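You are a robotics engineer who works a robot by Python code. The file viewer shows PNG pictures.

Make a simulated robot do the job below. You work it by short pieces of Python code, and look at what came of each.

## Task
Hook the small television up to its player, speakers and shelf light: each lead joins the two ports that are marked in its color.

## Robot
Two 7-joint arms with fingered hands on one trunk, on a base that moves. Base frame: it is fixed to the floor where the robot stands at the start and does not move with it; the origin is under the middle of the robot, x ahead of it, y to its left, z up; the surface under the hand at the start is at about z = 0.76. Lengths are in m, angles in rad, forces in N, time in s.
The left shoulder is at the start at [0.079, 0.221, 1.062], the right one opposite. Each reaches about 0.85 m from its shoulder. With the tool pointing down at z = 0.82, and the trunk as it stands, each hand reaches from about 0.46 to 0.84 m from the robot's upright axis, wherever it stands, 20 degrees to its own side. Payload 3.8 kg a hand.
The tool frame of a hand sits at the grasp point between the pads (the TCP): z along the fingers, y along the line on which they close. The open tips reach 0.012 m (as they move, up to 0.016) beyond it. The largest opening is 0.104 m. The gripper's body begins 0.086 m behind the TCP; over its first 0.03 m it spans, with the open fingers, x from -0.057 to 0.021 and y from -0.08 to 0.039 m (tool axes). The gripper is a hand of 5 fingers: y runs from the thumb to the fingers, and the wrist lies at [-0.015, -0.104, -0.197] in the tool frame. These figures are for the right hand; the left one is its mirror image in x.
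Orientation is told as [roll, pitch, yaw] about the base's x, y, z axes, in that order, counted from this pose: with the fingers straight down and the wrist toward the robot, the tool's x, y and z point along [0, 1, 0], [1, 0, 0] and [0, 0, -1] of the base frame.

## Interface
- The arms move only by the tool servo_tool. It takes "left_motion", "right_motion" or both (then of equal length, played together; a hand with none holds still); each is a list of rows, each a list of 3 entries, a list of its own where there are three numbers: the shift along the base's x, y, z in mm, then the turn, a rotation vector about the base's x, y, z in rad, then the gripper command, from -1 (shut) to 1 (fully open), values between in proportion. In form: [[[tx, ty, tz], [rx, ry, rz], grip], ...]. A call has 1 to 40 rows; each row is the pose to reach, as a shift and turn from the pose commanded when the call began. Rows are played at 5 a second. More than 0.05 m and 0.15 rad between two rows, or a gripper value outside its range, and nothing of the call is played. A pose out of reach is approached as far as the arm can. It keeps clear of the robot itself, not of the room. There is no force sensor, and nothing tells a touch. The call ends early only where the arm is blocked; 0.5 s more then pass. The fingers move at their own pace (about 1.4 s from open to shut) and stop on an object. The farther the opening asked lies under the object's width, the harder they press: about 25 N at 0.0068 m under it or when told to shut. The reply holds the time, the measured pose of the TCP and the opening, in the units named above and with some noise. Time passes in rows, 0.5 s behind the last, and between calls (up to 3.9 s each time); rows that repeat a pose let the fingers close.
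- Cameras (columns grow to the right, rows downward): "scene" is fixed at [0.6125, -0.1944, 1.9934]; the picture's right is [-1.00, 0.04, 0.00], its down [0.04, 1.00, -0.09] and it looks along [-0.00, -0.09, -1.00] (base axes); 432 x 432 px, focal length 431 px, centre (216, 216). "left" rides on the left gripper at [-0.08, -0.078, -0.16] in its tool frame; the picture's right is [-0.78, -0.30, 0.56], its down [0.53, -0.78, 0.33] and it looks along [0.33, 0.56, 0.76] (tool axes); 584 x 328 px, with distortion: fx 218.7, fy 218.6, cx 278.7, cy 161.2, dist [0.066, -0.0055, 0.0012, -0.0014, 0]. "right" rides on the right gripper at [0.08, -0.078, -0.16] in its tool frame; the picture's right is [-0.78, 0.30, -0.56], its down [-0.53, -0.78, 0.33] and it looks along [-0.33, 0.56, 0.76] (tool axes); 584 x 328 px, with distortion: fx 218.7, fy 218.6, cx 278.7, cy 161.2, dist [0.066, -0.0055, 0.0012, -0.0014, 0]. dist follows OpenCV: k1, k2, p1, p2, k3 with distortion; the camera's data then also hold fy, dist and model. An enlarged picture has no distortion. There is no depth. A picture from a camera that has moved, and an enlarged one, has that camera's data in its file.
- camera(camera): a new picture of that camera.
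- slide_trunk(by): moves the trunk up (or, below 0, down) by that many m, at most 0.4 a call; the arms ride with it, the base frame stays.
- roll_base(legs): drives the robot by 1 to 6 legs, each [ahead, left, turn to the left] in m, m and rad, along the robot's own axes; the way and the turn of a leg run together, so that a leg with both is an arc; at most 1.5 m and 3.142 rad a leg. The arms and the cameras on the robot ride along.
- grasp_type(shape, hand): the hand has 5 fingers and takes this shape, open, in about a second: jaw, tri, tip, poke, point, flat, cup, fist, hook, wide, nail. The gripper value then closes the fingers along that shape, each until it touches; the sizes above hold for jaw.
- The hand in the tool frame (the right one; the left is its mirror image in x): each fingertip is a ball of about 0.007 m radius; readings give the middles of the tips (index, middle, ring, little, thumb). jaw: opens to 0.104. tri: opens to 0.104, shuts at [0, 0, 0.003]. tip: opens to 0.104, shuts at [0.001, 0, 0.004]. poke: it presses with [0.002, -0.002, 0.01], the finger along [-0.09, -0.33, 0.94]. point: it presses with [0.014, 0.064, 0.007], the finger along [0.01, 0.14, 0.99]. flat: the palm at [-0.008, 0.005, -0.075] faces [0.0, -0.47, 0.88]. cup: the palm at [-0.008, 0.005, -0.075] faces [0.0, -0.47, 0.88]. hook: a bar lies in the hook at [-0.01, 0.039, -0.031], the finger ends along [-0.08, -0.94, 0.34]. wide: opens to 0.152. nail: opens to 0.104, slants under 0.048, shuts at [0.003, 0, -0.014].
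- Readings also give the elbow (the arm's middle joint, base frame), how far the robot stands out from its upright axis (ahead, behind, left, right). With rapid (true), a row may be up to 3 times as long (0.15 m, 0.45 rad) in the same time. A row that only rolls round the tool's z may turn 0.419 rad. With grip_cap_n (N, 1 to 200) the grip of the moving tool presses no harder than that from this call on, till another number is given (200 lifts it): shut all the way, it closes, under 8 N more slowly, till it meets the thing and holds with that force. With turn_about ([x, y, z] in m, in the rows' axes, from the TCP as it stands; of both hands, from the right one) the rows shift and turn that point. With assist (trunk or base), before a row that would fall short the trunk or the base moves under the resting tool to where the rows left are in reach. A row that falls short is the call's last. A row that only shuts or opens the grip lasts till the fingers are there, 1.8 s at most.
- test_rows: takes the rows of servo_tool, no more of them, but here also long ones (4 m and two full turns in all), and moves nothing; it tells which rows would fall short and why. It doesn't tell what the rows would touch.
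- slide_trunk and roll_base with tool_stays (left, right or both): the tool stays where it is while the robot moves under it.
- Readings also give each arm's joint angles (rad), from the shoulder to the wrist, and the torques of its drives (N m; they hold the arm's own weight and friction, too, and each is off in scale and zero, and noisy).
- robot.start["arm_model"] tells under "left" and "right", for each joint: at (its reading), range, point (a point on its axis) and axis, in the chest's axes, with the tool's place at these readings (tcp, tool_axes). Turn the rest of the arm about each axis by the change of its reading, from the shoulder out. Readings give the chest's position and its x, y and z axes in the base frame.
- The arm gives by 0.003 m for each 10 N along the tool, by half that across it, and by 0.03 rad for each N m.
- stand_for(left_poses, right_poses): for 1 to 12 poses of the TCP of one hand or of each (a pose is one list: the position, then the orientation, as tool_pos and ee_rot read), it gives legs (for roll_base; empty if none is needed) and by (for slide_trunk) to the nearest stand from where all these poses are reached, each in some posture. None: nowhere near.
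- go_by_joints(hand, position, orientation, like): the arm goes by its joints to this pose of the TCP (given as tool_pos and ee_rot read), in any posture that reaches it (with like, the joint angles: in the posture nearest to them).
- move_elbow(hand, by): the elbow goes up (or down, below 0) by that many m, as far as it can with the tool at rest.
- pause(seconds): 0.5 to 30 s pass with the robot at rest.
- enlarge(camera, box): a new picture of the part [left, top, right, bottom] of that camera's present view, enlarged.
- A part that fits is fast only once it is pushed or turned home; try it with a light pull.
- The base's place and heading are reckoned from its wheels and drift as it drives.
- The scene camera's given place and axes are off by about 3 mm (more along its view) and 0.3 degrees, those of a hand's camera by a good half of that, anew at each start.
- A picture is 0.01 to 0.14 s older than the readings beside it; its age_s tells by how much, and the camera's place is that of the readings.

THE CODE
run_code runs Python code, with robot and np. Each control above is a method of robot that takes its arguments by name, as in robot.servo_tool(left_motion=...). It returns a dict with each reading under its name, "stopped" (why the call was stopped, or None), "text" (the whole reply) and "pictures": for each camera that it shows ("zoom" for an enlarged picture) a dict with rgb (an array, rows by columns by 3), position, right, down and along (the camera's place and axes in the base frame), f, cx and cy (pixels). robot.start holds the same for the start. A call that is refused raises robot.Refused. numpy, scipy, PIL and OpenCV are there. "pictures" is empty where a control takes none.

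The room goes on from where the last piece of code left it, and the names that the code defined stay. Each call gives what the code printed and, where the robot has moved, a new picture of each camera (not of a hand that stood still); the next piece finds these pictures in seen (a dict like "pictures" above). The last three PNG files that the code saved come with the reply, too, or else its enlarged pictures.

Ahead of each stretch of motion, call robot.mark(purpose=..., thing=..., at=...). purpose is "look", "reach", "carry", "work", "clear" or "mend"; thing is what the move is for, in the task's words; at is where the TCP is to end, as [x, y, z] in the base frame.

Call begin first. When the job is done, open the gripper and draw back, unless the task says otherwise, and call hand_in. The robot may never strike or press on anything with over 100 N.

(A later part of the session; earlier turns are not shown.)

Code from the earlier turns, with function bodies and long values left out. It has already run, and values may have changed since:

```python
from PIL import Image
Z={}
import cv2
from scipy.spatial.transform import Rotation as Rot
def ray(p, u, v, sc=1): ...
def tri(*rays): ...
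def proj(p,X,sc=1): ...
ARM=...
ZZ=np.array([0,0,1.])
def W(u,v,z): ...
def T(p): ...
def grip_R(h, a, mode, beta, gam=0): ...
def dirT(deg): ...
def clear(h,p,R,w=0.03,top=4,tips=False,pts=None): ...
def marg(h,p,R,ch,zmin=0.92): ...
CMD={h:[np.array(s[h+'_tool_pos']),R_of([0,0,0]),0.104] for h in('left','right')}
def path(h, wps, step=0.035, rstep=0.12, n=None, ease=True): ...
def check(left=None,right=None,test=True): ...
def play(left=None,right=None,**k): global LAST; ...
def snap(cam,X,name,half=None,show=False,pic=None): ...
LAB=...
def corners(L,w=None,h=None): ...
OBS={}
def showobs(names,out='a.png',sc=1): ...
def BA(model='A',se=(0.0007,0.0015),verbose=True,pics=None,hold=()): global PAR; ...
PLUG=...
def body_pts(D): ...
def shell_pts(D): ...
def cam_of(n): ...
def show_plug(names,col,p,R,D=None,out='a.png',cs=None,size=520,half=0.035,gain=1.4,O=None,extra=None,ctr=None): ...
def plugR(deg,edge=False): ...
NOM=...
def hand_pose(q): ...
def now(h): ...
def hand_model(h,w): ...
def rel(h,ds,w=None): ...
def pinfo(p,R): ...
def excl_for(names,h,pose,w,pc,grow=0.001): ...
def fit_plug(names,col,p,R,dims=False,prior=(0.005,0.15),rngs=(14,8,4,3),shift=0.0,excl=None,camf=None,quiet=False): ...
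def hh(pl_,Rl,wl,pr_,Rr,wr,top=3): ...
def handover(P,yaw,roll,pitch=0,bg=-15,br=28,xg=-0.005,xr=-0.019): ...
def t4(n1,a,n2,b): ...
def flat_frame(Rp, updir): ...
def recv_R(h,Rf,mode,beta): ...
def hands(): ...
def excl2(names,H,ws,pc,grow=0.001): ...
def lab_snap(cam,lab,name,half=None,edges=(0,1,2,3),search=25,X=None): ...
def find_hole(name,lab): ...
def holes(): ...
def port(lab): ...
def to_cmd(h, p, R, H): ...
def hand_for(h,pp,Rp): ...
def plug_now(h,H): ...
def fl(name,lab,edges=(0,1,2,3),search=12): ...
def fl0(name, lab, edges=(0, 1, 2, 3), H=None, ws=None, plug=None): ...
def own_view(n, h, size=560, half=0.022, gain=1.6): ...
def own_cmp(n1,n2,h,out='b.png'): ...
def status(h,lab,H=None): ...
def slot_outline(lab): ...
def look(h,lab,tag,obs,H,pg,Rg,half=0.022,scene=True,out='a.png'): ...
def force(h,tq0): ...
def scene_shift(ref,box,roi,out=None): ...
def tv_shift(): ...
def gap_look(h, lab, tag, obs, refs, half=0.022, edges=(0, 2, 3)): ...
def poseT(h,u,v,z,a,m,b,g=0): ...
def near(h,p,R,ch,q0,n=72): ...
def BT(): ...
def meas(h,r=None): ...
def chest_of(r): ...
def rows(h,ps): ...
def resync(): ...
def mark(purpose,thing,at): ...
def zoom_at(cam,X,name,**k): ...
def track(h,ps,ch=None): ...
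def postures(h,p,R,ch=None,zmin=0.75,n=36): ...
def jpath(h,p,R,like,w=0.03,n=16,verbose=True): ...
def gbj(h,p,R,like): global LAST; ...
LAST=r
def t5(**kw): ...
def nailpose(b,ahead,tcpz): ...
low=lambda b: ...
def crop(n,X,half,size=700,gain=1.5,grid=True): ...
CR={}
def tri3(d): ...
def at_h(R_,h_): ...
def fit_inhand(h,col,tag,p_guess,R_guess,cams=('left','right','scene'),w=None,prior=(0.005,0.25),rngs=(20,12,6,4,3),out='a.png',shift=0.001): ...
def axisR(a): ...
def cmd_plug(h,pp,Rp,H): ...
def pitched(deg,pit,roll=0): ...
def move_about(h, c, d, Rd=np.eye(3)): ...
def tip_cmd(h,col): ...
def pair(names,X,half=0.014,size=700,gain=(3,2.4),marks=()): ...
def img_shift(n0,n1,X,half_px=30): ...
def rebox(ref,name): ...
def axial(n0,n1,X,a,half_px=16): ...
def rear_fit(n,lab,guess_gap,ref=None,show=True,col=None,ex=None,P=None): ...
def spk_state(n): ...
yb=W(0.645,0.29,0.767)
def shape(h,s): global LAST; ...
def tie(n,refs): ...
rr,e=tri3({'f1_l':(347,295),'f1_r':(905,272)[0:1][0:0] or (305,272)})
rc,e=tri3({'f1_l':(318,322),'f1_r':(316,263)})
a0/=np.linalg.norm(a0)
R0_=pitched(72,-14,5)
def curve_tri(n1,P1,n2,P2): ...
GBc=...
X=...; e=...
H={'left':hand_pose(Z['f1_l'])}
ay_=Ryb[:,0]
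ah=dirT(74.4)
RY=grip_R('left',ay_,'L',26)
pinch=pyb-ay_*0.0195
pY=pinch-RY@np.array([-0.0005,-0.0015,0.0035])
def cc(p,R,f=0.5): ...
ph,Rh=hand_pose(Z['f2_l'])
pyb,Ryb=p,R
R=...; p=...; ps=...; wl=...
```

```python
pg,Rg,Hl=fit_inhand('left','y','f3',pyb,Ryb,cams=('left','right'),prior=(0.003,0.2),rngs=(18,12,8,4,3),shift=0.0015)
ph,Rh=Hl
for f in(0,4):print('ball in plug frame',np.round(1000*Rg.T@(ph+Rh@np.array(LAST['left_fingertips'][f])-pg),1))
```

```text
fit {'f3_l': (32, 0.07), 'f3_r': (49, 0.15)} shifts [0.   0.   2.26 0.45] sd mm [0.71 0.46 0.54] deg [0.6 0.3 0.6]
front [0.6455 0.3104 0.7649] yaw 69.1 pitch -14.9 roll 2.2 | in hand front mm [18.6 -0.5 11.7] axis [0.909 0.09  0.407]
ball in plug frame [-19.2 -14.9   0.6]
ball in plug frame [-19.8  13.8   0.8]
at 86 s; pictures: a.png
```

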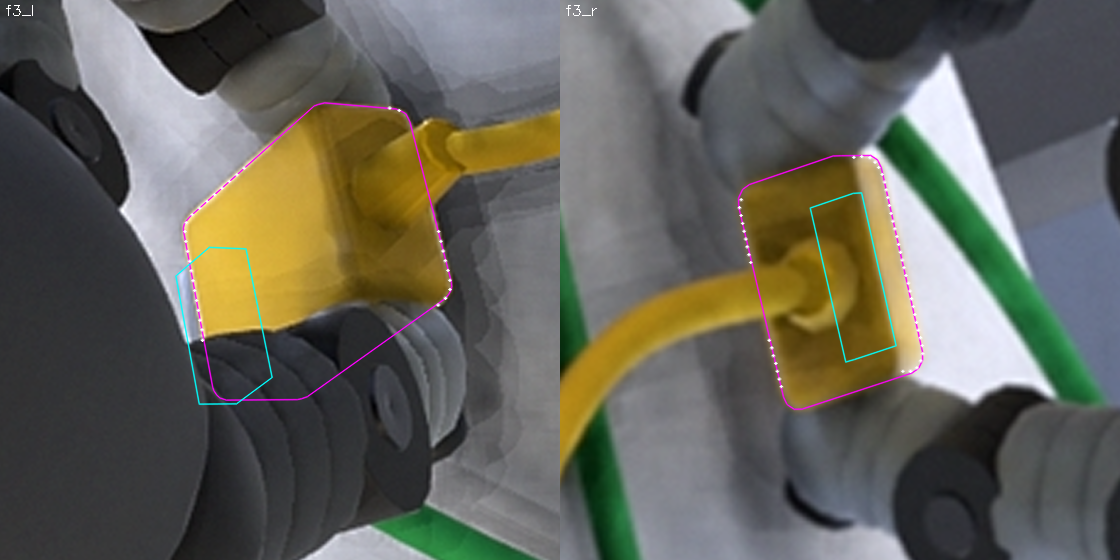

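```python
H={'left':Hl};Pp,ap=port('pl');lv=np.cross(ZZ,ap);print(T(Pp),[k[0] for k in OBS if k[1]=='pl'])
def cp(h,pp,Rp): return (*hand_for(h,pp,Rp),0.0)
p,R,w=CMD['left'];yw=LAB['pl']['yaw']
wl=[(p-ah*0.035+ZZ*0.006,R,0.0),(p-ah*0.075+ZZ*0.05,R,0.0),
    cp('left',W(0.60,0.14,0.93),pitched(52,-10)),cp('left',W(0.525,-0.01,0.955),pitched(28,-5)),cp('left',W(0.43,-0.17,0.92),pitched(7,-1)),cp('left',Pp-ap*0.032+ZZ*0.015,pitched(yw,0))]
psl=path('left',wl);check(left=psl);o=track('left',psl)
pf,Rf=hand_for('left',Pp,plugR(yw));print('seated',clear('left',pf,Rf,0.02))
def view(h,p,R,X):
    c=p+R@NOM[h][0];M=R@NOM[h][1];d=M.T@(X-c);return np.round([278.7+218.7*d[0]/d[2],161.2+218.6*d[1]/d[2]]),round(np.linalg.norm(d),3),np.round(T(c),3)
def occl(h,p,R,w,c,X,skip=()):
    A,nm=hand_model(h,w);Y=A[:,:3]@R.T+p;d=c-X;L=np.linalg.norm(d);d/=L;t=np.clip((Y-X)@d,0,L);dist=np.linalg.norm(Y-X-t[:,None]*d,axis=1)-A[:,3]
    dist[[n in skip for n in nm]]=1;i=dist.argmin();return round(dist[i]*1000,1),nm[i]
for u,v,z,a,b in[(0.53,-0.31,0.85,0,30),(0.545,-0.305,0.85,10,30),(0.55,-0.31,0.85,20,30),(0.55,-0.31,0.85,20,40),(0.54,-0.31,0.85,30,35),(0.54,-0.31,0.85,35,45)]:
    pr_,Rr=poseT('right',u,v,z,a,'L',b);c=pr_+Rr@NOM['right'][0]
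    print((u,v,z,a,b),view('right',pr_,Rr,Pp),'hh',hh(pf,Rf,0.02,pr_,Rr,0.03,1),'occl',occl('left',pf-ap*0.012,Rf,0.02,c,Pp),occl('left',pf,Rf,0.02,c,Pp-lv*0.01),occl('right',pr_,Rr,0.03,c,Pp,('cam',)),'marg',round(marg('right',pr_,Rr,chest_of(LAST)),2),clear('right',pr_,Rr,0.03,1))
```

```text
[ 0.4455 -0.25    0.7987] ['c1_r_pl']
left 26 rows; min clear ((17, 'table', 'index'), 0)
every row is in reach
left fingertips at the last pose, as now bent (base frame): [[0.318, -0.352, 0.814], [0.307, -0.331, 0.868], [0.32, -0.328, 0.882], [0.328, -0.328, 0.891], [0.325, -0.325, 0.814]]
left track: unreachable [] min margin 0.01 max jump 2.3 min clear (17, 'table', 'index') end elbow [0.4  0.15 0.86] q [ 1.01  0.25 -1.22  2.18  0.32 -1.49  0.19]
seated [(7, 'player', 'ring'), (42, 'table', 'index'), (107, 'lens', 'wrist'), (110, 'light', 'wrist')]
(0.53, -0.31, 0.85, 0, 30) (array([205.,  92.]), np.float64(0.217), array([ 0.379, -0.388,  0.952])) hh [(('little', 'index'), 34)] occl (np.float64(13.8), 'ring') (np.float64(10.1), 'index') (np.float64(53.4), 'wrist') marg 0.66 [(7, 'player', 'itip')]
(0.545, -0.305, 0.85, 10, 30) (array([209.,  81.]), np.float64(0.223), array([ 0.41 , -0.408,  0.952])) hh [(('little', 'index'), 45)] occl (np.float64(20.4), 'ring') (np.float64(11.6), 'itip') (np.float64(53.4), 'wrist') marg 0.82 [(7, 'player', 'itip')]
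(0.55, -0.31, 0.85, 20, 30) (array([225.,  79.]), np.float64(0.241), array([ 0.435, -0.435,  0.952])) hh [(('little', 'index'), 54)] occl (np.float64(25.3), 'itip') (np.float64(12.3), 'itip') (np.float64(53.4), 'wrist') marg 0.73 [(7, 'player', 'itip')]
(0.55, -0.31, 0.85, 20, 40) (array([232.,  68.]), np.float64(0.229), array([ 0.42 , -0.44 ,  0.924])) hh [(('little', 'index'), 46)] occl (np.float64(23.8), 'itip') (np.float64(11.6), 'itip') (np.float64(53.4), 'wrist') marg 0.79 [(6, 'player', 'itip')]
(0.54, -0.31, 0.85, 30, 35) (array([242.,  92.]), np.float64(0.25), array([ 0.441, -0.457,  0.938])) hh [(('little', 'index'), 50)] occl (np.float64(25.2), 'itip') (np.float64(12.3), 'itip') (np.float64(53.4), 'wrist') marg 0.65 [(7, 'player', 'itip')]
(0.54, -0.31, 0.85, 35, 45) (array([250.,  89.]), np.float64(0.249), array([ 0.443, -0.473,  0.909])) hh [(('little', 'index'), 51)] occl (np.float64(24.9), 'itip') (np.float64(12.2), 'itip') (np.float64(51.1), 'palm') marg 0.66 [(6, 'player', 'itip')]
at 86 s; pictures: scene
```

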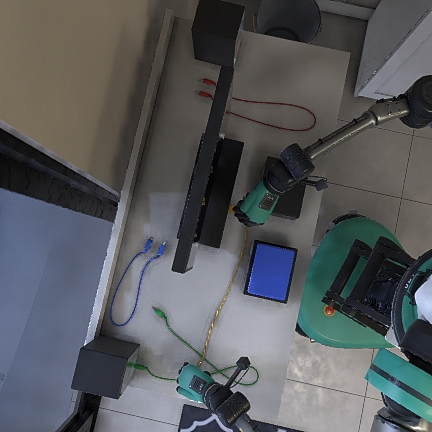

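```python
print(ARM['left']['rng'].T)
for i,x in enumerate(o):print(i,x[0],x[1],x[2],x[3],np.round(T(psl[i][0]),2))
for k in(2,3,4,5):
    print('wp',k);postures('left',wl[k][0],wl[k][1],n=24)
print('seat');postures('left',pf,Rf,n=24)
```

```text
[[-1.1519 -0.4014 -2.5656  0.0349 -2.8623 -2.0071 -3.002 ]
 [ 2.9671  2.5656  2.5656  2.5133  2.8623  2.0071  3.002 ]]
0 0.44 0.29 (17, 'table', 'index') [0.27 0.45 1.1 ] [0.63 0.27 0.78]
1 0.39 0.16 (24, 'table', 'index') [0.28 0.44 1.11] [0.63 0.25 0.78]
2 0.35 0.09 (41, 'table', 'index') [0.28 0.44 1.11] [0.62 0.23 0.8 ]
3 0.31 0.09 (63, 'table', 'index') [0.28 0.44 1.12] [0.62 0.22 0.82]
4 0.27 0.06 (83, 'table', 'index') [0.28 0.44 1.12] [0.62 0.2  0.84]
5 0.23 0.08 (107, 'table', 'index') [0.28 0.44 1.12] [0.61 0.19 0.87]
6 0.21 0.12 (125, 'screen', 'index') [0.28 0.44 1.13] [0.61 0.17 0.89]
7 0.19 0.16 (114, 'screen', 'index') [0.28 0.44 1.13] [0.6  0.15 0.92]
8 0.16 0.18 (105, 'screen', 'index') [0.29 0.43 1.14] [0.59 0.13 0.93]
9 0.14 0.17 (99, 'lens', 'itip') [0.3  0.43 1.15] [0.58 0.11 0.94]
10 0.1 0.17 (88, 'lens', 'itip') [0.31 0.42 1.16] [0.57 0.08 0.95]
11 0.07 0.16 (84, 'lens', 'ttip') [0.32 0.41 1.17] [0.55 0.05 0.95]
12 0.05 0.14 (87, 'lens', 'ttip') [0.33 0.39 1.19] [0.53 0.02 0.96]
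13 0.03 0.12 (90, 'lens', 'ttip') [0.34 0.37 1.2 ] [ 0.51 -0.01  0.96]
14 0.02 0.09 (89, 'lens', 'ttip') [0.35 0.35 1.22] [ 0.5  -0.04  0.96]
15 0.02 0.11 (86, 'lens', 'ttip') [0.36 0.33 1.24] [ 0.48 -0.07  0.96]
16 0.02 0.11 (81, 'lens', 'ttip') [0.37 0.3  1.25] [ 0.46 -0.09  0.95]
17 0.03 0.17 (78, 'lens', 'ttip') [0.4  0.27 1.24] [ 0.44 -0.12  0.94]
18 0.06 0.17 (83, 'lens', 'ttip') [0.43 0.25 1.21] [ 0.42 -0.14  0.94]
19 0.01 0.16 (86, 'player', 'itip') [0.45 0.23 1.19] [ 0.41 -0.17  0.93]
20 0.12 2.3 (43, 'lens', 'arm') [0.42 0.15 0.89] [ 0.41 -0.18  0.92]
21 0.16 0.06 (37, 'lens', 'arm') [0.42 0.15 0.89] [ 0.4 -0.2  0.9]
22 0.19 0.06 (33, 'lens', 'arm') [0.42 0.14 0.88] [ 0.4  -0.21  0.88]
23 0.23 0.07 (29, 'lens', 'arm') [0.41 0.15 0.88] [ 0.39 -0.23  0.86]
24 0.28 0.07 (25, 'lens', 'arm') [0.41 0.15 0.87] [ 0.39 -0.24  0.84]
25 0.33 0.08 (23, 'lens', 'arm') [0.4  0.15 0.86] [ 0.39 -0.25  0.82]
wp 2
0.11 [ 0.62  0.7   0.11  2.36  0.71 -1.9   0.08] [0.35 0.32 0.87]
0.15 [ 0.58  0.95  0.07  2.36  0.88 -1.73  0.25] [0.34 0.37 0.91]
0.11 [ 0.58  0.95  0.07  2.36 -2.26  1.73 -2.89] [0.34 0.37 0.91]
0.15 [ 0.56  1.2   0.01  2.36  1.01 -1.55  0.38] [0.33 0.41 0.97]
0.15 [ 0.56  1.2   0.01  2.36 -2.13  1.55 -2.76] [0.33 0.41 0.97]
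0.15 [ 0.61  1.45 -0.1   2.36  1.13 -1.35  0.49] [0.32 0.43 1.04]
0.15 [ 0.61  1.45 -0.1   2.36 -2.01  1.35 -2.65] [0.32 0.43 1.04]
0.15 [ 0.34  1.7   0.09  2.36  1.23 -1.14  0.58] [0.3  0.44 1.11]
0.15 [ 0.34  1.7   0.09  2.36 -1.92  1.14 -2.56] [0.3  0.44 1.11]
0.15 [ 0.38  1.96 -0.02  2.36  1.31 -0.92  0.66] [0.29 0.42 1.17]
0.15 [ 0.38  1.96 -0.02  2.36 -1.83  0.92 -2.48] [0.29 0.42 1.17]
0.15 [ 0.36  2.21 -0.07  2.36  1.39 -0.69  0.73] [0.27 0.39 1.24]
0.15 [ 0.36  2.21 -0.07  2.36 -1.75  0.69 -2.41] [0.27 0.39 1.24]
0.11 [ 0.32  2.46 -0.12  2.36  1.47 -0.47  0.79] [0.26 0.34 1.29]
0.11 [ 0.32  2.46 -0.12  2.36 -1.67  0.47 -2.35] [0.26 0.34 1.29]
wp 3
wp 4
0.1 [ 1.45  0.47 -1.15  2.41  0.77 -1.64  0.51] [0.47 0.19 0.98]
0.1 [ 1.45  0.47 -1.15  2.41 -2.37  1.64 -2.64] [0.47 0.19 0.98]
0.1 [ 1.73  0.55 -1.36  2.41  0.89 -1.46  0.66] [0.48 0.21 1.05]
0.1 [ 1.73  0.55 -1.36  2.41 -2.25  1.46 -2.48] [0.48 0.21 1.05]
0.1 [ 2.03  0.58 -1.58  2.41  0.99 -1.28  0.8 ] [0.47 0.22 1.12]
0.1 [ 2.03  0.58 -1.58  2.41 -2.15  1.28 -2.34] [0.47 0.22 1.12]
0.1 [ 2.33  0.55 -1.81  2.41  1.06 -1.08  0.93] [0.45 0.22 1.19]
0.1 [ 2.33  0.55 -1.81  2.41 -2.08  1.08 -2.21] [0.45 0.22 1.19]
0.1 [ 2.6   0.46 -2.    2.41  1.11 -0.87  1.06] [0.41 0.21 1.25]
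0.1 [ 2.6   0.46 -2.    2.41 -2.03  0.87 -2.08] [0.41 0.21 1.25]
0.1 [ 2.84  0.34 -2.16  2.41  1.13 -0.66  1.2 ] [0.36 0.19 1.3 ]
0.1 [ 2.84  0.34 -2.16  2.41 -2.01  0.66 -1.94] [0.36 0.19 1.3 ]
0.1 [ 1.    0.2  -0.87  2.41  0.45 -1.9   0.12] [0.4  0.14 0.86]
0.1 [ 1.21  0.35 -0.99  2.41  0.63 -1.79  0.33] [0.44 0.17 0.92]
0.1 [ 1.21  0.35 -0.99  2.41 -2.51  1.79 -2.81] [0.44 0.17 0.92]
wp 5
0.33 [ 1.38  0.34 -1.47  2.18  0.49 -1.36  0.49] [0.46 0.15 0.95]
0.21 [ 1.38  0.34 -1.47  2.18 -2.65  1.36 -2.65] [0.46 0.15 0.95]
0.33 [ 1.64  0.34 -1.66  2.18  0.58 -1.24  0.69] [0.48 0.15 1.01]
0.3 [ 1.64  0.34 -1.66  2.18 -2.56  1.24 -2.45] [0.48 0.15 1.01]
0.33 [ 1.89  0.29 -1.84  2.18  0.65 -1.12  0.88] [0.48 0.13 1.08]
0.33 [ 1.89  0.29 -1.84  2.18 -2.49  1.12 -2.26] [0.48 0.13 1.08]
0.33 [ 2.12  0.21 -1.99  2.18  0.69 -0.98  1.08] [0.47 0.11 1.14]
0.33 [ 2.12  0.21 -1.99  2.18 -2.45  0.98 -2.06] [0.47 0.11 1.14]
0.33 [ 2.34  0.1  -2.13  2.18  0.7  -0.84  1.29] [0.44 0.09 1.2 ]
0.33 [ 2.34  0.1  -2.13  2.18 -2.44  0.84 -1.85] [0.44 0.09 1.2 ]
0.33 [ 2.54 -0.04 -2.23  2.18  0.67 -0.7   1.54] [0.4  0.06 1.24]
0.33 [ 2.54 -0.04 -2.23  2.18 -2.47  0.7  -1.6 ] [0.4  0.06 1.24]
0.2 [ 2.73 -0.2  -2.31  2.18  0.57 -0.57  1.84] [0.34 0.03 1.27]
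0.2 [ 2.73 -0.2  -2.31  2.18 -2.58  0.57 -1.3 ] [0.34 0.03 1.27]
0.2 [ 0.29 -0.21 -0.83  2.18 -0.16 -1.55 -0.57] [0.2  0.08 0.78]
0.33 [ 0.48 -0.05 -0.91  2.18 -0.02 -1.57 -0.35] [0.26 0.11 0.78]
0.33 [ 0.68  0.09 -1.01  2.18  0.12 -1.56 -0.13] [0.32 0.13 0.8 ]
0.33 [ 0.89  0.21 -1.14  2.18  0.26 -1.52  0.08] [0.38 0.14 0.84]
0.33 [ 1.13  0.29 -1.3   2.18  0.38 -1.45  0.29] [0.42 0.15 0.89]
0.1 [ 1.13  0.29 -1.3   2.18 -2.76  1.45 -2.85] [0.42 0.15 0.89]
seat
0.39 [ 1.31  0.38 -1.43  2.12  0.48 -1.28  0.39] [0.45 0.17 0.93]
0.2 [ 1.31  0.38 -1.43  2.12 -2.66  1.28 -2.75] [0.45 0.17 0.93]
0.39 [ 1.57  0.39 -1.63  2.12  0.56 -1.17  0.59] [0.47 0.16 0.99]
0.29 [ 1.57  0.39 -1.63  2.12 -2.58  1.17 -2.55] [0.47 0.16 0.99]
0.39 [ 1.82  0.35 -1.83  2.12  0.62 -1.05  0.79] [0.48 0.15 1.06]
0.34 [ 1.82  0.35 -1.83  2.12 -2.52  1.05 -2.35] [0.48 0.15 1.06]
0.39 [ 2.06  0.27 -2.01  2.12  0.66 -0.92  1.  ] [0.47 0.13 1.12]
0.38 [ 2.06  0.27 -2.01  2.12 -2.49  0.92 -2.15] [0.47 0.13 1.12]
0.39 [ 2.27  0.15 -2.16  2.12  0.65 -0.79  1.22] [0.45 0.1  1.18]
0.37 [ 2.27  0.15 -2.16  2.12 -2.49  0.79 -1.92] [0.45 0.1  1.18]
0.28 [ 2.46  0.   -2.29  2.12  0.6  -0.66  1.49] [0.42 0.07 1.22]
0.28 [ 2.46  0.   -2.29  2.12 -2.54  0.66 -1.65] [0.42 0.07 1.22]
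0.18 [ 2.63 -0.16 -2.38  2.12  0.48 -0.55  1.81] [0.37 0.04 1.26]
0.18 [ 2.63 -0.16 -2.38  2.12 -2.66  0.55 -1.33] [0.37 0.04 1.26]
0.06 [ 2.8  -0.34 -2.45  2.12  0.26 -0.47  2.23] [0.31 0.01 1.27]
0.17 [ 0.29 -0.23 -0.73  2.12 -0.12 -1.49 -0.66] [0.2  0.07 0.78]
0.34 [ 0.46 -0.06 -0.81  2.12  0.02 -1.5  -0.45] [0.25 0.11 0.78]
0.39 [ 0.64  0.09 -0.92  2.12  0.15 -1.48 -0.23] [0.31 0.13 0.8 ]
0.39 [ 0.84  0.22 -1.06  2.12  0.27 -1.44 -0.02] [0.37 0.15 0.83]
0.39 [ 1.07  0.32 -1.23  2.12  0.39 -1.37  0.19] [0.42 0.16 0.88]
at 86 s; pictures: none, as the robot has not moved
```

```python
wl=[(p-ah*0.035+ZZ*0.006,R,0.0),(p-ah*0.07+ZZ*0.045,R,0.0),
    cp('left',W(0.625,0.15,0.89),pitched(48,-22)),cp('left',W(0.595,0.0,0.925),pitched(18,-24)),cp('left',W(0.505,-0.15,0.915),pitched(2,-18)),cp('left',W(0.415,-0.235,0.87),pitched(yw,-6)),cp('left',Pp-ap*0.032+ZZ*0.015,pitched(yw,0))]
pro,Rro=poseT('right',0.54,-0.305,0.852,4,'L',31)
psl=path('left',wl);psr=path('right',[(W(0.57,-0.23,0.885),CMD['right'][1],0.032),(pro,Rro,0.032)],n=12);psr+= [psr[-1]]*(len(psl)-len(psr))
check(left=psl,right=psr);o=track('left',psl);track('right',psr[:12])
for i,x in enumerate(o):print(i,x[0],x[1],x[2],x[3],np.round(T(psl[i][0]),2))
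```

```text
left 25 rows; min clear ((17, 'table', 'index'), 0)
right 25 rows; min clear ((9, 'player', 'itip'), 11)
hands apart 59
every row is in reach
left fingertips at the last pose, as now bent (base frame): [[0.318, -0.352, 0.814], [0.307, -0.331, 0.868], [0.32, -0.328, 0.882], [0.328, -0.328, 0.891], [0.325, -0.325, 0.814]]
right fingertips at the last pose, as now bent (base frame): [[0.454, -0.405, 0.853], [0.431, -0.428, 0.902], [0.44, -0.432, 0.917], [0.446, -0.436, 0.927], [0.446, -0.451, 0.854]]
left track: unreachable [] min margin 0.28 max jump 0.3 min clear (17, 'table', 'index') end elbow [0.48 0.15 1.01] q [ 1.64  0.34 -1.66  2.18  0.58 -1.24  0.69]
right track: unreachable [] min margin 0.71 max jump 0.07 min clear (9, 'player', 'itip') end elbow [ 0.15 -0.52  0.98] q [ 1.29  0.96 -1.01  1.79  1.81 -1.09 -1.49]
0 0.44 0.3 (17, 'table', 'index') [0.27 0.45 1.1 ] [0.63 0.27 0.78]
1 0.39 0.15 (25, 'table', 'index') [0.28 0.44 1.11] [0.63 0.25 0.79]
2 0.34 0.08 (45, 'table', 'index') [0.28 0.44 1.11] [0.62 0.23 0.81]
3 0.31 0.07 (65, 'table', 'index') [0.28 0.44 1.11] [0.62 0.22 0.83]
4 0.31 0.12 (86, 'table', 'index') [0.28 0.44 1.12] [0.62 0.2  0.85]
5 0.31 0.13 (108, 'table', 'index') [0.28 0.44 1.12] [0.62 0.18 0.87]
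6 0.33 0.17 (114, 'screen', 'index') [0.29 0.44 1.12] [0.62 0.16 0.89]
7 0.35 0.13 (95, 'screen', 'index') [0.3  0.44 1.09] [0.61 0.13 0.9 ]
8 0.37 0.25 (77, 'screen', 'index') [0.32 0.43 1.04] [0.61 0.1  0.91]
9 0.39 0.19 (61, 'screen', 'mid') [0.35 0.41 1.02] [0.6  0.07 0.92]
10 0.41 0.13 (50, 'screen', 'palm') [0.37 0.39 1.  ] [0.59 0.04 0.93]
11 0.44 0.13 (46, 'screen', 'little') [0.4  0.36 0.98] [0.58 0.01 0.94]
12 0.44 0.13 (59, 'screen', 'little') [0.41 0.33 0.96] [ 0.57 -0.03  0.94]
13 0.42 0.13 (65, 'lens', 'ttip') [0.42 0.32 0.97] [ 0.55 -0.06  0.94]
14 0.4 0.12 (63, 'lens', 'ttip') [0.43 0.31 0.98] [ 0.54 -0.09  0.93]
15 0.39 0.11 (62, 'lens', 'ttip') [0.45 0.29 0.99] [ 0.52 -0.11  0.93]
16 0.38 0.1 (70, 'lens', 'ttip') [0.45 0.27 0.99] [ 0.5  -0.14  0.93]
17 0.36 0.09 (76, 'player', 'itip') [0.46 0.26 1.  ] [ 0.48 -0.16  0.92]
18 0.32 0.11 (68, 'player', 'ttip') [0.47 0.24 1.01] [ 0.45 -0.18  0.92]
19 0.29 0.11 (61, 'player', 'ttip') [0.48 0.21 1.02] [ 0.43 -0.2   0.91]
20 0.28 0.09 (58, 'player', 'ttip') [0.48 0.19 1.03] [ 0.41 -0.22  0.89]
21 0.28 0.08 (55, 'player', 'itip') [0.48 0.17 1.03] [ 0.4  -0.23  0.88]
22 0.29 0.09 (48, 'player', 'itip') [0.48 0.16 1.03] [ 0.39 -0.24  0.87]
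23 0.31 0.11 (42, 'player', 'itip') [0.48 0.15 1.02] [ 0.39 -0.25  0.84]
24 0.33 0.12 (41, 'player', 'ring') [0.48 0.15 1.01] [ 0.39 -0.25  0.82]
at 86 s; pictures: scene
```

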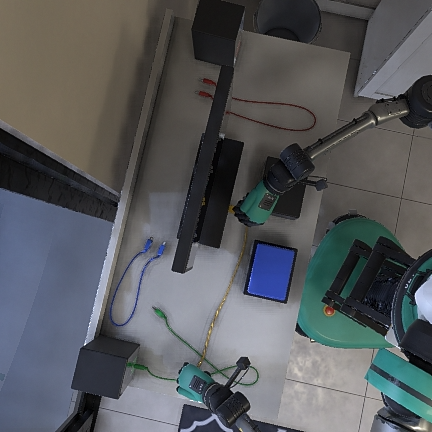

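```python
pro,Rro=poseT('right',0.54,-0.305,0.856,4,'L',31)
psl=path('left',wl[:5]);psr=path('right',[(W(0.57,-0.23,0.885),CMD['right'][1],0.032),(pro,Rro,0.032)],n=12);psr+= [psr[-1]]*(len(psl)-len(psr))
mark('carry','yellow plug to player',wl[-1][0])
play(left=psl,right=psr)
q=robot.enlarge(camera='scene',box=[110,150,390,430])['pictures']['zoom'];Image.fromarray(cv2.resize(q['rgb'],None,fx=2.2,fy=2.2,interpolation=cv2.INTER_CUBIC)).save('a.png')
```

```text
left T [ 0.4842 -0.1521  0.9225] err mm [-1.4  0.8 -2.3] rot [-0.125  0.41   0.527] w 0.0103 q [ 1.55  0.76 -1.12  2.15  1.31 -1.24  0.2 ] elb [0.46 0.27 1.01]
right T [ 0.5368 -0.3059  0.8606] err mm [-1.1 -0.7  1.2] rot [-0.263 -0.333  0.532] w 0.0334 q [ 1.53  1.02 -1.3   1.8   1.95 -0.98 -1.53] elb [ 0.15 -0.53  1.02]
at 90 s; pictures: scene, right, left, a.png
```

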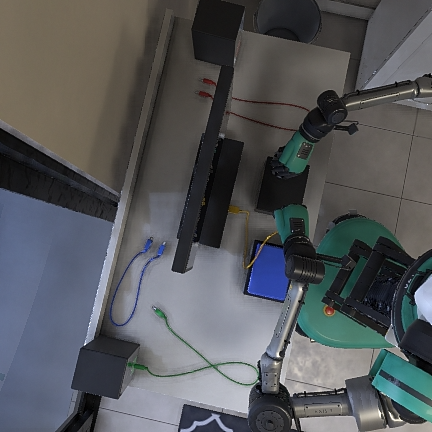

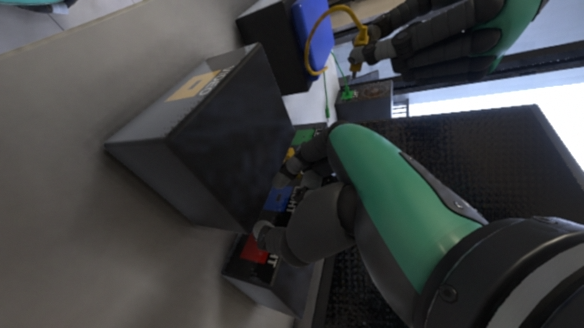

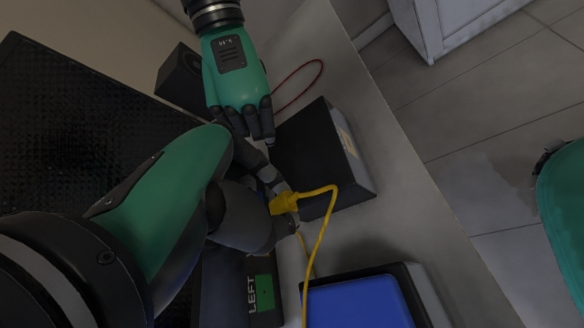

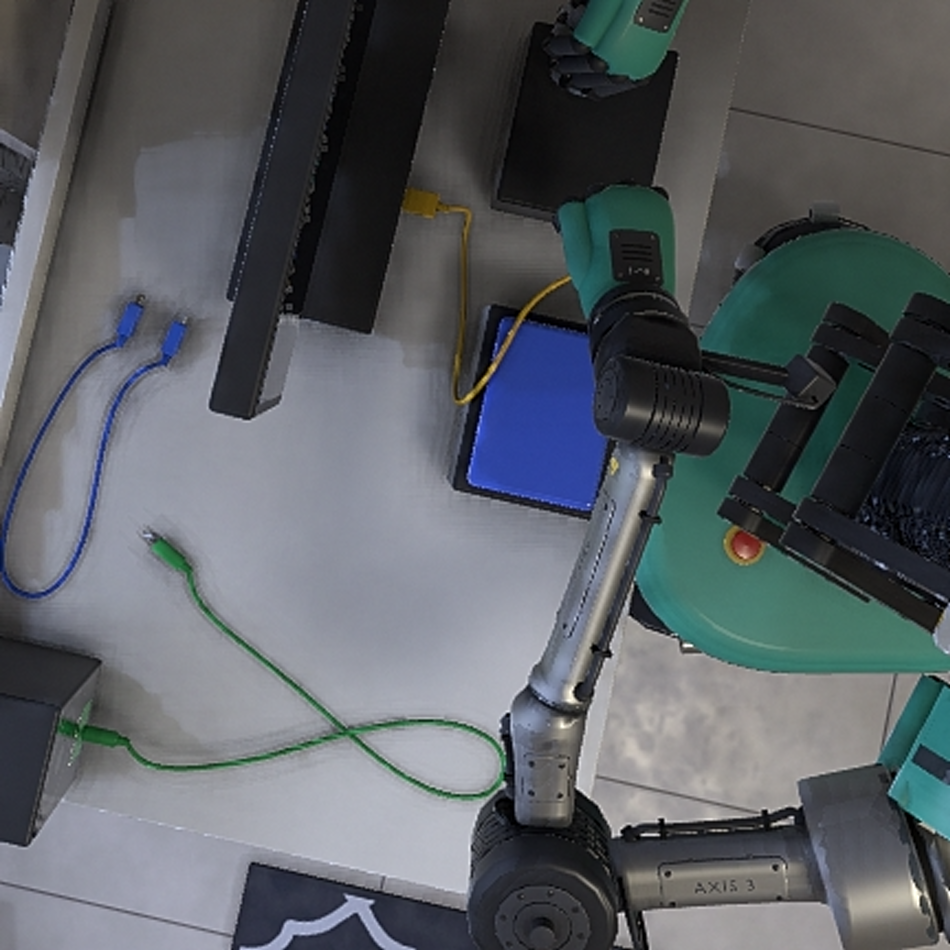

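```python
LAB['spkL_new']=None;del LAB['spkL_new']
print(lab_snap('right','pl','f4_r_pl',half=40),lab_snap('left','pl','f4_l_pl'),lab_snap('left','tvg','f4_l_tvg'))
snap('right',LAB['tvb']['c'],'f4_r_tv');snap('right',LAB['spkL']['c'],'f4_r_sp')
showobs(['f4_r_pl','f4_l_pl','f4_l_tvg','f4_r_tv'],out='b.png')
H=hands();pg,Rg=plug_now('left',H)
pg,Rg,Hl=fit_inhand('left','y','f4',pg,Rg,cams=('left','right'),prior=(0.002,0.1),rngs=(12,8,4,3),shift=0.0015)
```

```text
{0: 30, 1: 30, 2: 30, 3: 30} {0: 30, 1: 30, 2: 30, 3: 30} {0: 30, 1: 30, 2: 30, 3: 30}
fit {'f4_l': (31, 0.1), 'f4_r': (33, 0.52)} shifts [0.   0.   0.73 1.01] sd mm [0.49 0.31 0.36] deg [0.4 0.3 0.6]
front [ 0.5042 -0.148   0.9136] yaw 2.7 pitch -16.9 roll 1.9 | in hand front mm [18.4 -1.  10.4] axis [0.916 0.075 0.395]
at 90 s; pictures: b.png, a.png
```

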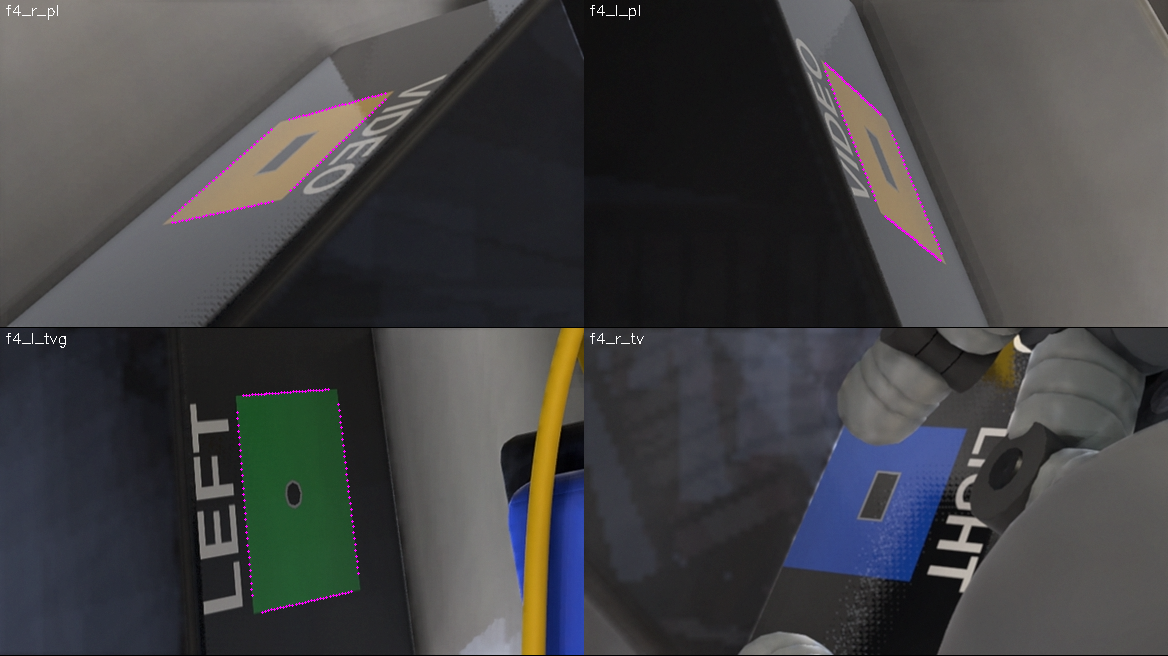

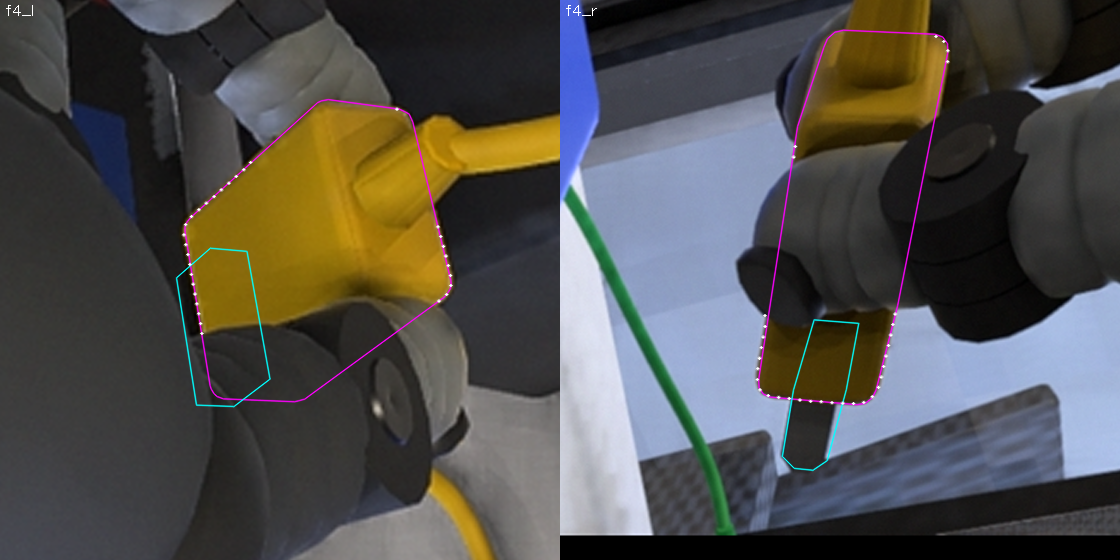

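```python
BA(se=(0.0008,0.0012))
Pp,ap=port('pl');lv=np.cross(ZZ,ap);yw=LAB['pl']['yaw']
H=hands();print('cal-cmd',{h:np.round(1000*T(H[h][0]-CMD[h][0]),1) for h in H})
wl=[cp('left',W(0.42,-0.232,0.87),pitched(yw,-6)),cp('left',Pp-ap*0.026+ZZ*0.008,pitched(yw,0))]
psl=path('left',wl,step=0.028);check(left=psl,right=[CMD['right']]*len(psl),test=False)
play(left=psl)
H=hands();pg,Rg=plug_now('left',H)
print(lab_snap('right','pl','f5_r_pl',half=40),lab_snap('left','pl','f5_l_pl',half=45))
showobs(['f5_r_pl','f5_l_pl'],out='b.png')
pg,Rg,Hl=fit_inhand('left','y','f5',pg,Rg,cams=('left','right'),prior=(0.002,0.1),rngs=(12,8,4,3),shift=0.0015)
```

```text
model A cost 33.0 n 390
('g',) [-11.97   0.17   2.35   0.04] +- [1.2 0.1 0.1 0.1]
('m', 'left') [-1.15  0.34 -1.93  0.78  0.47  1.03] +- [0.5 0.5 0.5 1.  0.9 0.8]
('m', 'scene') [-0.96  0.27 -0.88  0.94 -4.33  0.27] +- [2.  2.1 1.4 1.6 1.7 1.5]
('m', 'right') [ 0.02 -0.11  3.03 -0.83  0.84 -0.85] +- [0.6 0.6 0.6 1.  0.8 0.8]
('b', 1) [-1.66 -2.92 -6.31] +- [0.5 0.5 0.8]
spkL [0.8021 0.3046 0.7974] -0.45
tvg [ 0.6404 -0.0958  0.7971] -1.5
tvy [ 0.6385 -0.1658  0.7971] -1.5
tvb [ 0.6367 -0.2358  0.7971] -1.5
tvr [ 0.6349 -0.3059  0.7971] -1.5
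pl [ 0.4456 -0.2498  0.7969] -0.73
li [ 0.4349 -0.0186  0.7967] -0.58
spkR [ 0.7083 -0.6309  0.7965] -3.54
{}
cal-cmd {'left': array([ 0.1,  1. , -2.2]), 'right': array([-1.5,  0.6,  1.5])}
left 9 rows; min clear ((31, 'player', 'ring'), 8)
right 9 rows; min clear ((13, 'player', 'itip'), 0)
hands apart 55
left T [ 0.3976 -0.2503  0.8095] err mm [-0.9  1.3  0. ] rot [-0.231  0.474  0.431] w 0.0103 q [ 1.44  0.39 -1.54  2.19  0.49 -1.24  0.55] elb [0.46 0.17 0.96]
{0: 30, 1: 30, 2: 30, 3: 30} {}
fit {'f5_l': (31, 0.13), 'f5_r': (34, 0.34)} shifts [-0.    0.   -2.39  1.16] sd mm [0.69 0.45 0.45] deg [0.6 0.6 0.3]
front [ 0.42   -0.2481  0.8084] yaw -1.5 pitch 0.1 roll 0.5 | in hand front mm [18.5 -0.5 10.3] axis [0.914 0.088 0.395]
at 93 s; pictures: scene, left, b.png, a.png
```

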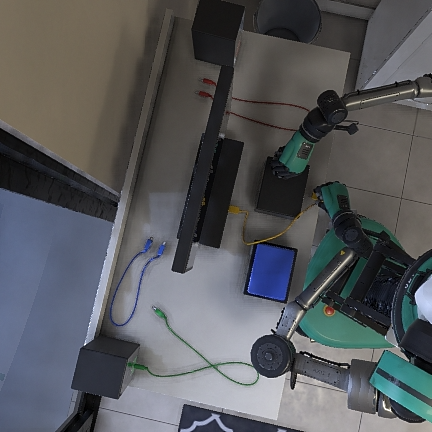

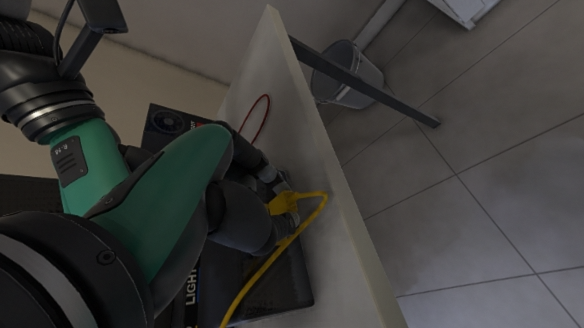

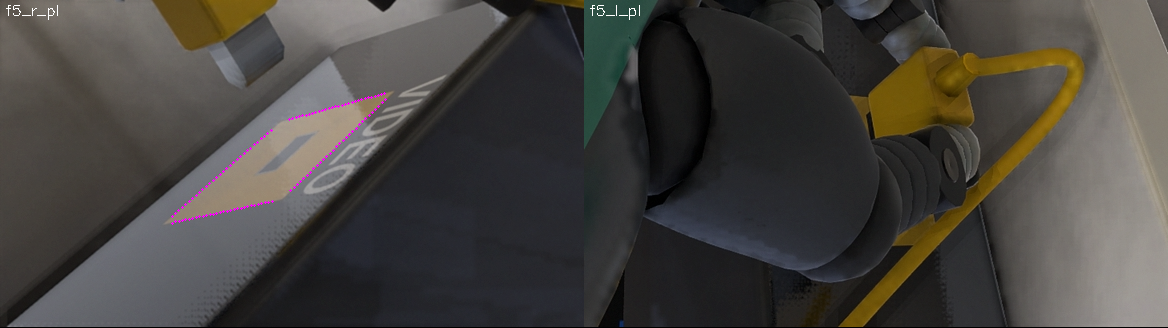

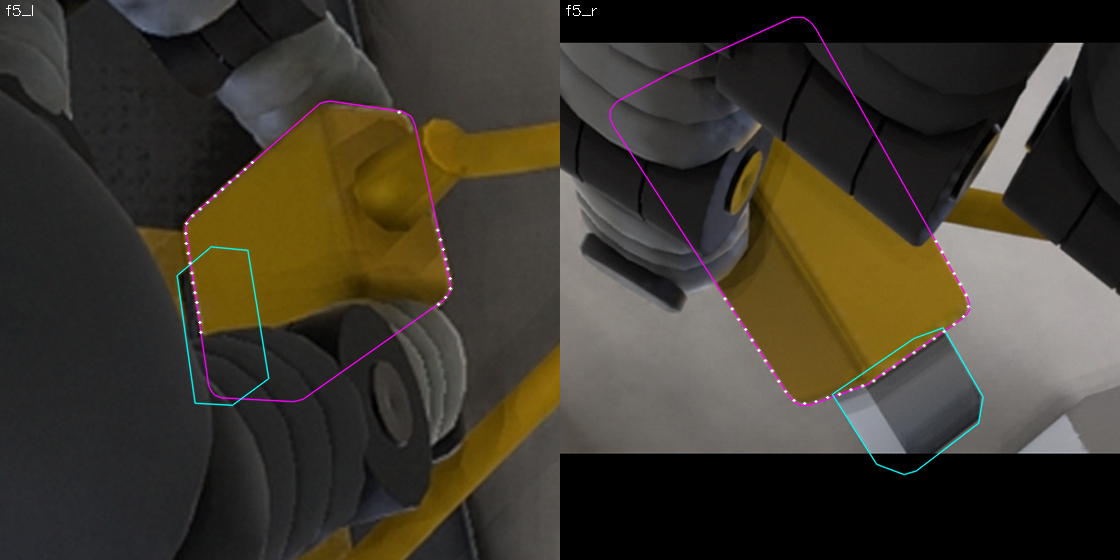

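```python
OBS.pop(('f5_l_pl','pl'),None)
n='f5_l_pl';CR[n]=crop(n,Pp,0.035,size=900,gain=2.4);im=CR[n][0].copy();f=CR[n][2]
for X,cl in((corners(LAB['pl']),(255,0,255)),(slot_outline('pl'),(0,255,255))):cv2.polylines(im,[np.round(f(X)*8).astype(np.int32)],True,cl,1,cv2.LINE_AA,3)
Image.fromarray(im).save('a.png');print(np.round(f(corners(LAB['pl']))))
```

```text
[[299. 743.]
 [231. 174.]
 [612. 210.]
 [716. 736.]]
at 93 s; pictures: a.png
```

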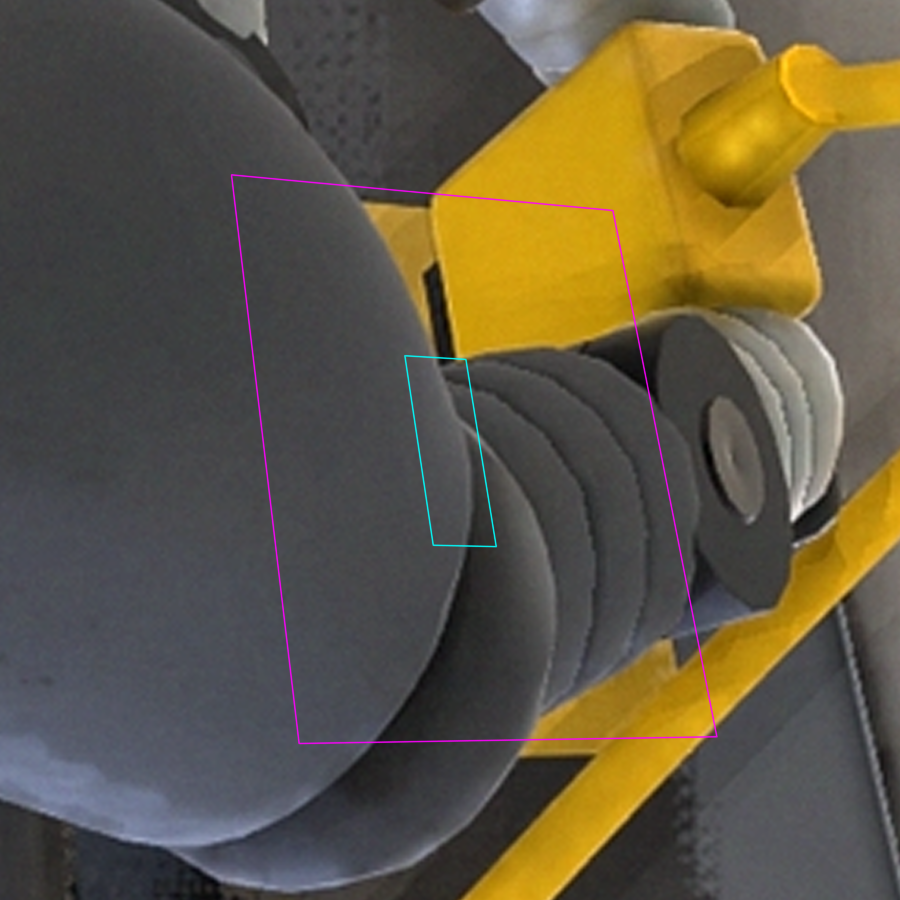

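```python
def tie_pts(n,lab,pts):
    # pts: list of (edge index, x, y) in CR[n] crop pixels
    c=cam_of(n);uv=proj(c,corners(LAB[lab]));A=[];b=[]
    for e,x,y in pts:
        d=uv[(e+1)%4]-uv[e];nn=np.array([-d[1],d[0]])/np.linalg.norm(d);A.append(nn);b.append((CR[n][1](x,y)-uv[e])@nn)
    sh=np.linalg.lstsq(np.array(A),np.array(b),rcond=None)[0];c['cx']+=sh[0];c['cy']+=sh[1];print(n,'tie px',sh,np.round(np.array(A)@sh-b,1));return c
def rel_port(lab,p,R):
    P,a=port(lab);Rp=plugR(LAB[lab]['yaw']);tip=p+R[:,0]*PLUG[LAB[lab]['col']]['sl'];Rf=flat_frame(R,ZZ)
    print('tip-port mm',np.round(1000*Rp.T@(tip-P),2),'front',np.round(1000*Rp.T@(p-P),2),'rot deg',np.round(np.degrees(Rot.from_matrix(Rp.T@Rf).as_rotvec()),1));return tip
snap('right',Pp-ap*0.016+ZZ*0.005,'f5_r2',half=48)
cs={'f5_l_pl':tie_pts('f5_l_pl','pl',[(1,400,205),(3,560,755),(2,674,652)]),'f5_r2':tie('f5_r2',[('pl',(0,1,2,3))])}
H=hands();E=excl2(list(cs),H,{'left':0.02},pg)
p,R,D=fit_plug(list(cs),'y',pg,Rg,camf=lambda n:cs[n],rngs=(14,8,4,3),prior=(0.003,0.02),excl=E)
tip=rel_port('pl',p,R);pg,Rg=p,R
show_plug(list(cs),'y',p,R,cs=cs,O=fit_plug.O,half=0.03,size=700,gain=1.8,extra=[(slot_outline('pl'),(0,255,0),True)],ctr=Pp-ap*0.018)
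```

```text
f5_l_pl tie px [-6.1282  3.9792] [ 0.5  0.5 -0.1]
f5_r2 tie px [0.3563 0.2095] [0.1 0.1 0.1 0.1]
fit {'f5_l_pl': (19, 0.12), 'f5_r2': (34, 0.19)} shifts [0. 0. 0. 0.] sd mm [0.06 0.09 0.11] deg [0.7 0.5 0.5]
tip-port mm [-16.24  -0.18   7.12] front [-25.54  -0.04   7.21] rot deg [-0.4  0.5 -0.9]
at 93 s; pictures: a.png
```

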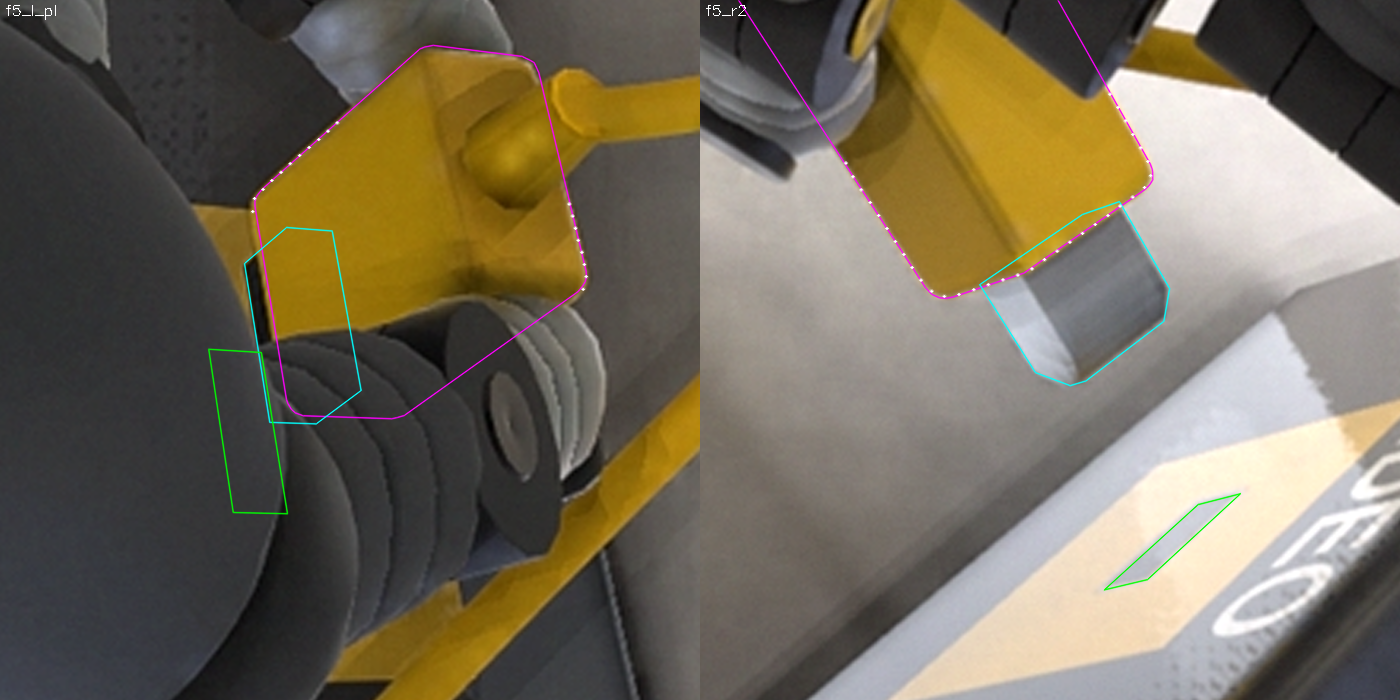

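```python
Rp=plugR(yw);Rd=Rp@flat_frame(Rg,ZZ).T
wp=move_about('left',tip_cmd('left','y'),(Pp-ap*0.002)-tip,Rd)
play(left=path('left',[wp],step=0.007))
tq0=np.array(LAST['left_joint torques'])
def obs_fit(tag,obs,lab,p,R,refs,h,w=0.02,prior=((0.002,0.0004,0.002),0.01),half=44,extra_excl=None):
    P,a=port(lab);n=tag;snap(obs,P-a*0.012,n,half=half);c=tie(n,refs);H=hands();E=excl2([n],H,{h:w},p)
    p,R,D=fit_plug([n],LAB[lab]['col'],p,R,camf=lambda n:c,rngs=(12,6,4,3),prior=prior,excl=E);tip=rel_port(lab,p,R)
    show_plug([n],LAB[lab]['col'],p,R,cs={n:c},O=fit_plug.O,half=0.028,size=700,gain=1.5,extra=[(slot_outline(lab),(0,255,0),True)],ctr=P-a*0.008)
    return p,R,c
pg,Rg,c=obs_fit('f6_r','right','pl',Pp-ap*0.0113,Rd@Rg,[('pl',(0,1,2))],'left')
```

```text
left T [ 0.413  -0.2511  0.8003] err mm [ 0.3  1.  -1.7] rot [-0.239  0.467  0.432] w 0.0103 q [ 1.45  0.4  -1.56  2.15  0.5  -1.22  0.55] elb [0.47 0.17 0.96]
f6_r tie px [0.2365 0.5037] [0.1 0.  0.2]
fit {'f6_r': (32, 0.16)} shifts [0. 0.] sd mm [0.13 0.37 0.43] deg [0.5 0.5 0.4]
tip-port mm [-1.18  0.13  0.36] front [-10.48   0.09   0.37] rot deg [-0.2  0.1  0.2]
at 94 s; pictures: scene, left, a.png
```

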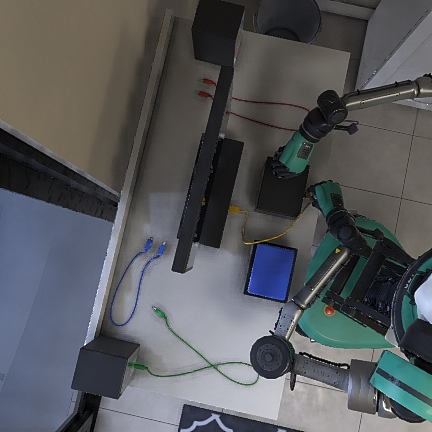

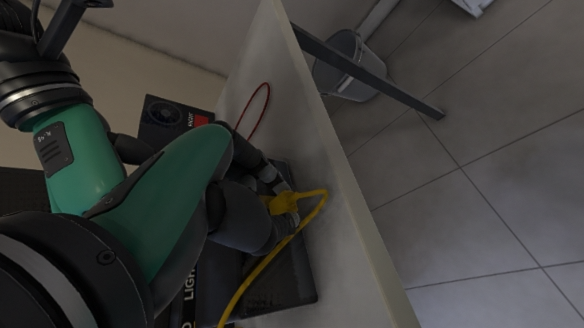

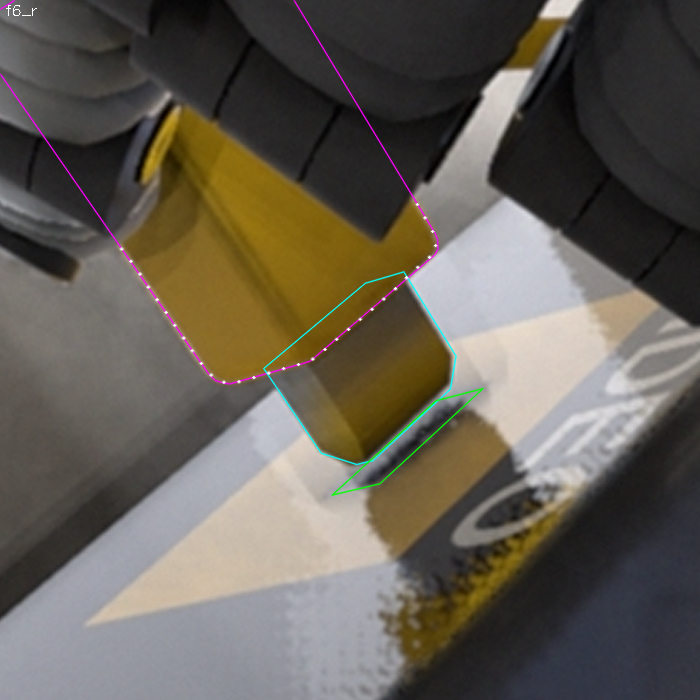

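```python
plc=W(0.563,-0.175,0.835);snap('scene',plc,'pl0')
mark('work','yellow plug into player',CMD['left'][0]+ap*0.012)
dz=-ZZ*0.3
play(left=rel('left',[ap*3.5+dz,ap*7.5+dz,ap*11+dz-lv*0.2,ap*14+dz-lv*0.4]))
print(force('left',tq0));snap('scene',plc,'pl1');print('player',img_shift('pl0','pl1',plc,25))
pg,Rg,c=obs_fit('f7_r','right','pl',Pp-ap*0.0012,Rg,[('pl',(1,2))],'left')
```

```text
left T [ 0.4209 -0.2531  0.8025] err mm [-5.9 -0.5  0.8] rot [-0.235  0.476  0.431] w 0.0103 q [ 1.45  0.4  -1.54  2.13  0.52 -1.19  0.52] elb [0.47 0.17 0.96]
(array([ 9.9, -1.7, -1.1]), array([ 2.66,  3.57,  1.16, -4.37, -1.37, -1.24, -0.34]))
player (array([0.62, 0.11, 0.  ]), 0.994)
f7_r tie px [0.091  9.3711] [0. 0.]
fit {'f7_r': (20, 0.58)} shifts [0. 0.] sd mm [0.2  0.39 0.52] deg [0.6 0.6 0.5]
tip-port mm [ 8.71 -0.01 -0.98] front [-0.59 -0.07 -0.99] rot deg [-0.2 -0.1  0.4]
at 95 s; pictures: scene, left, a.png
```

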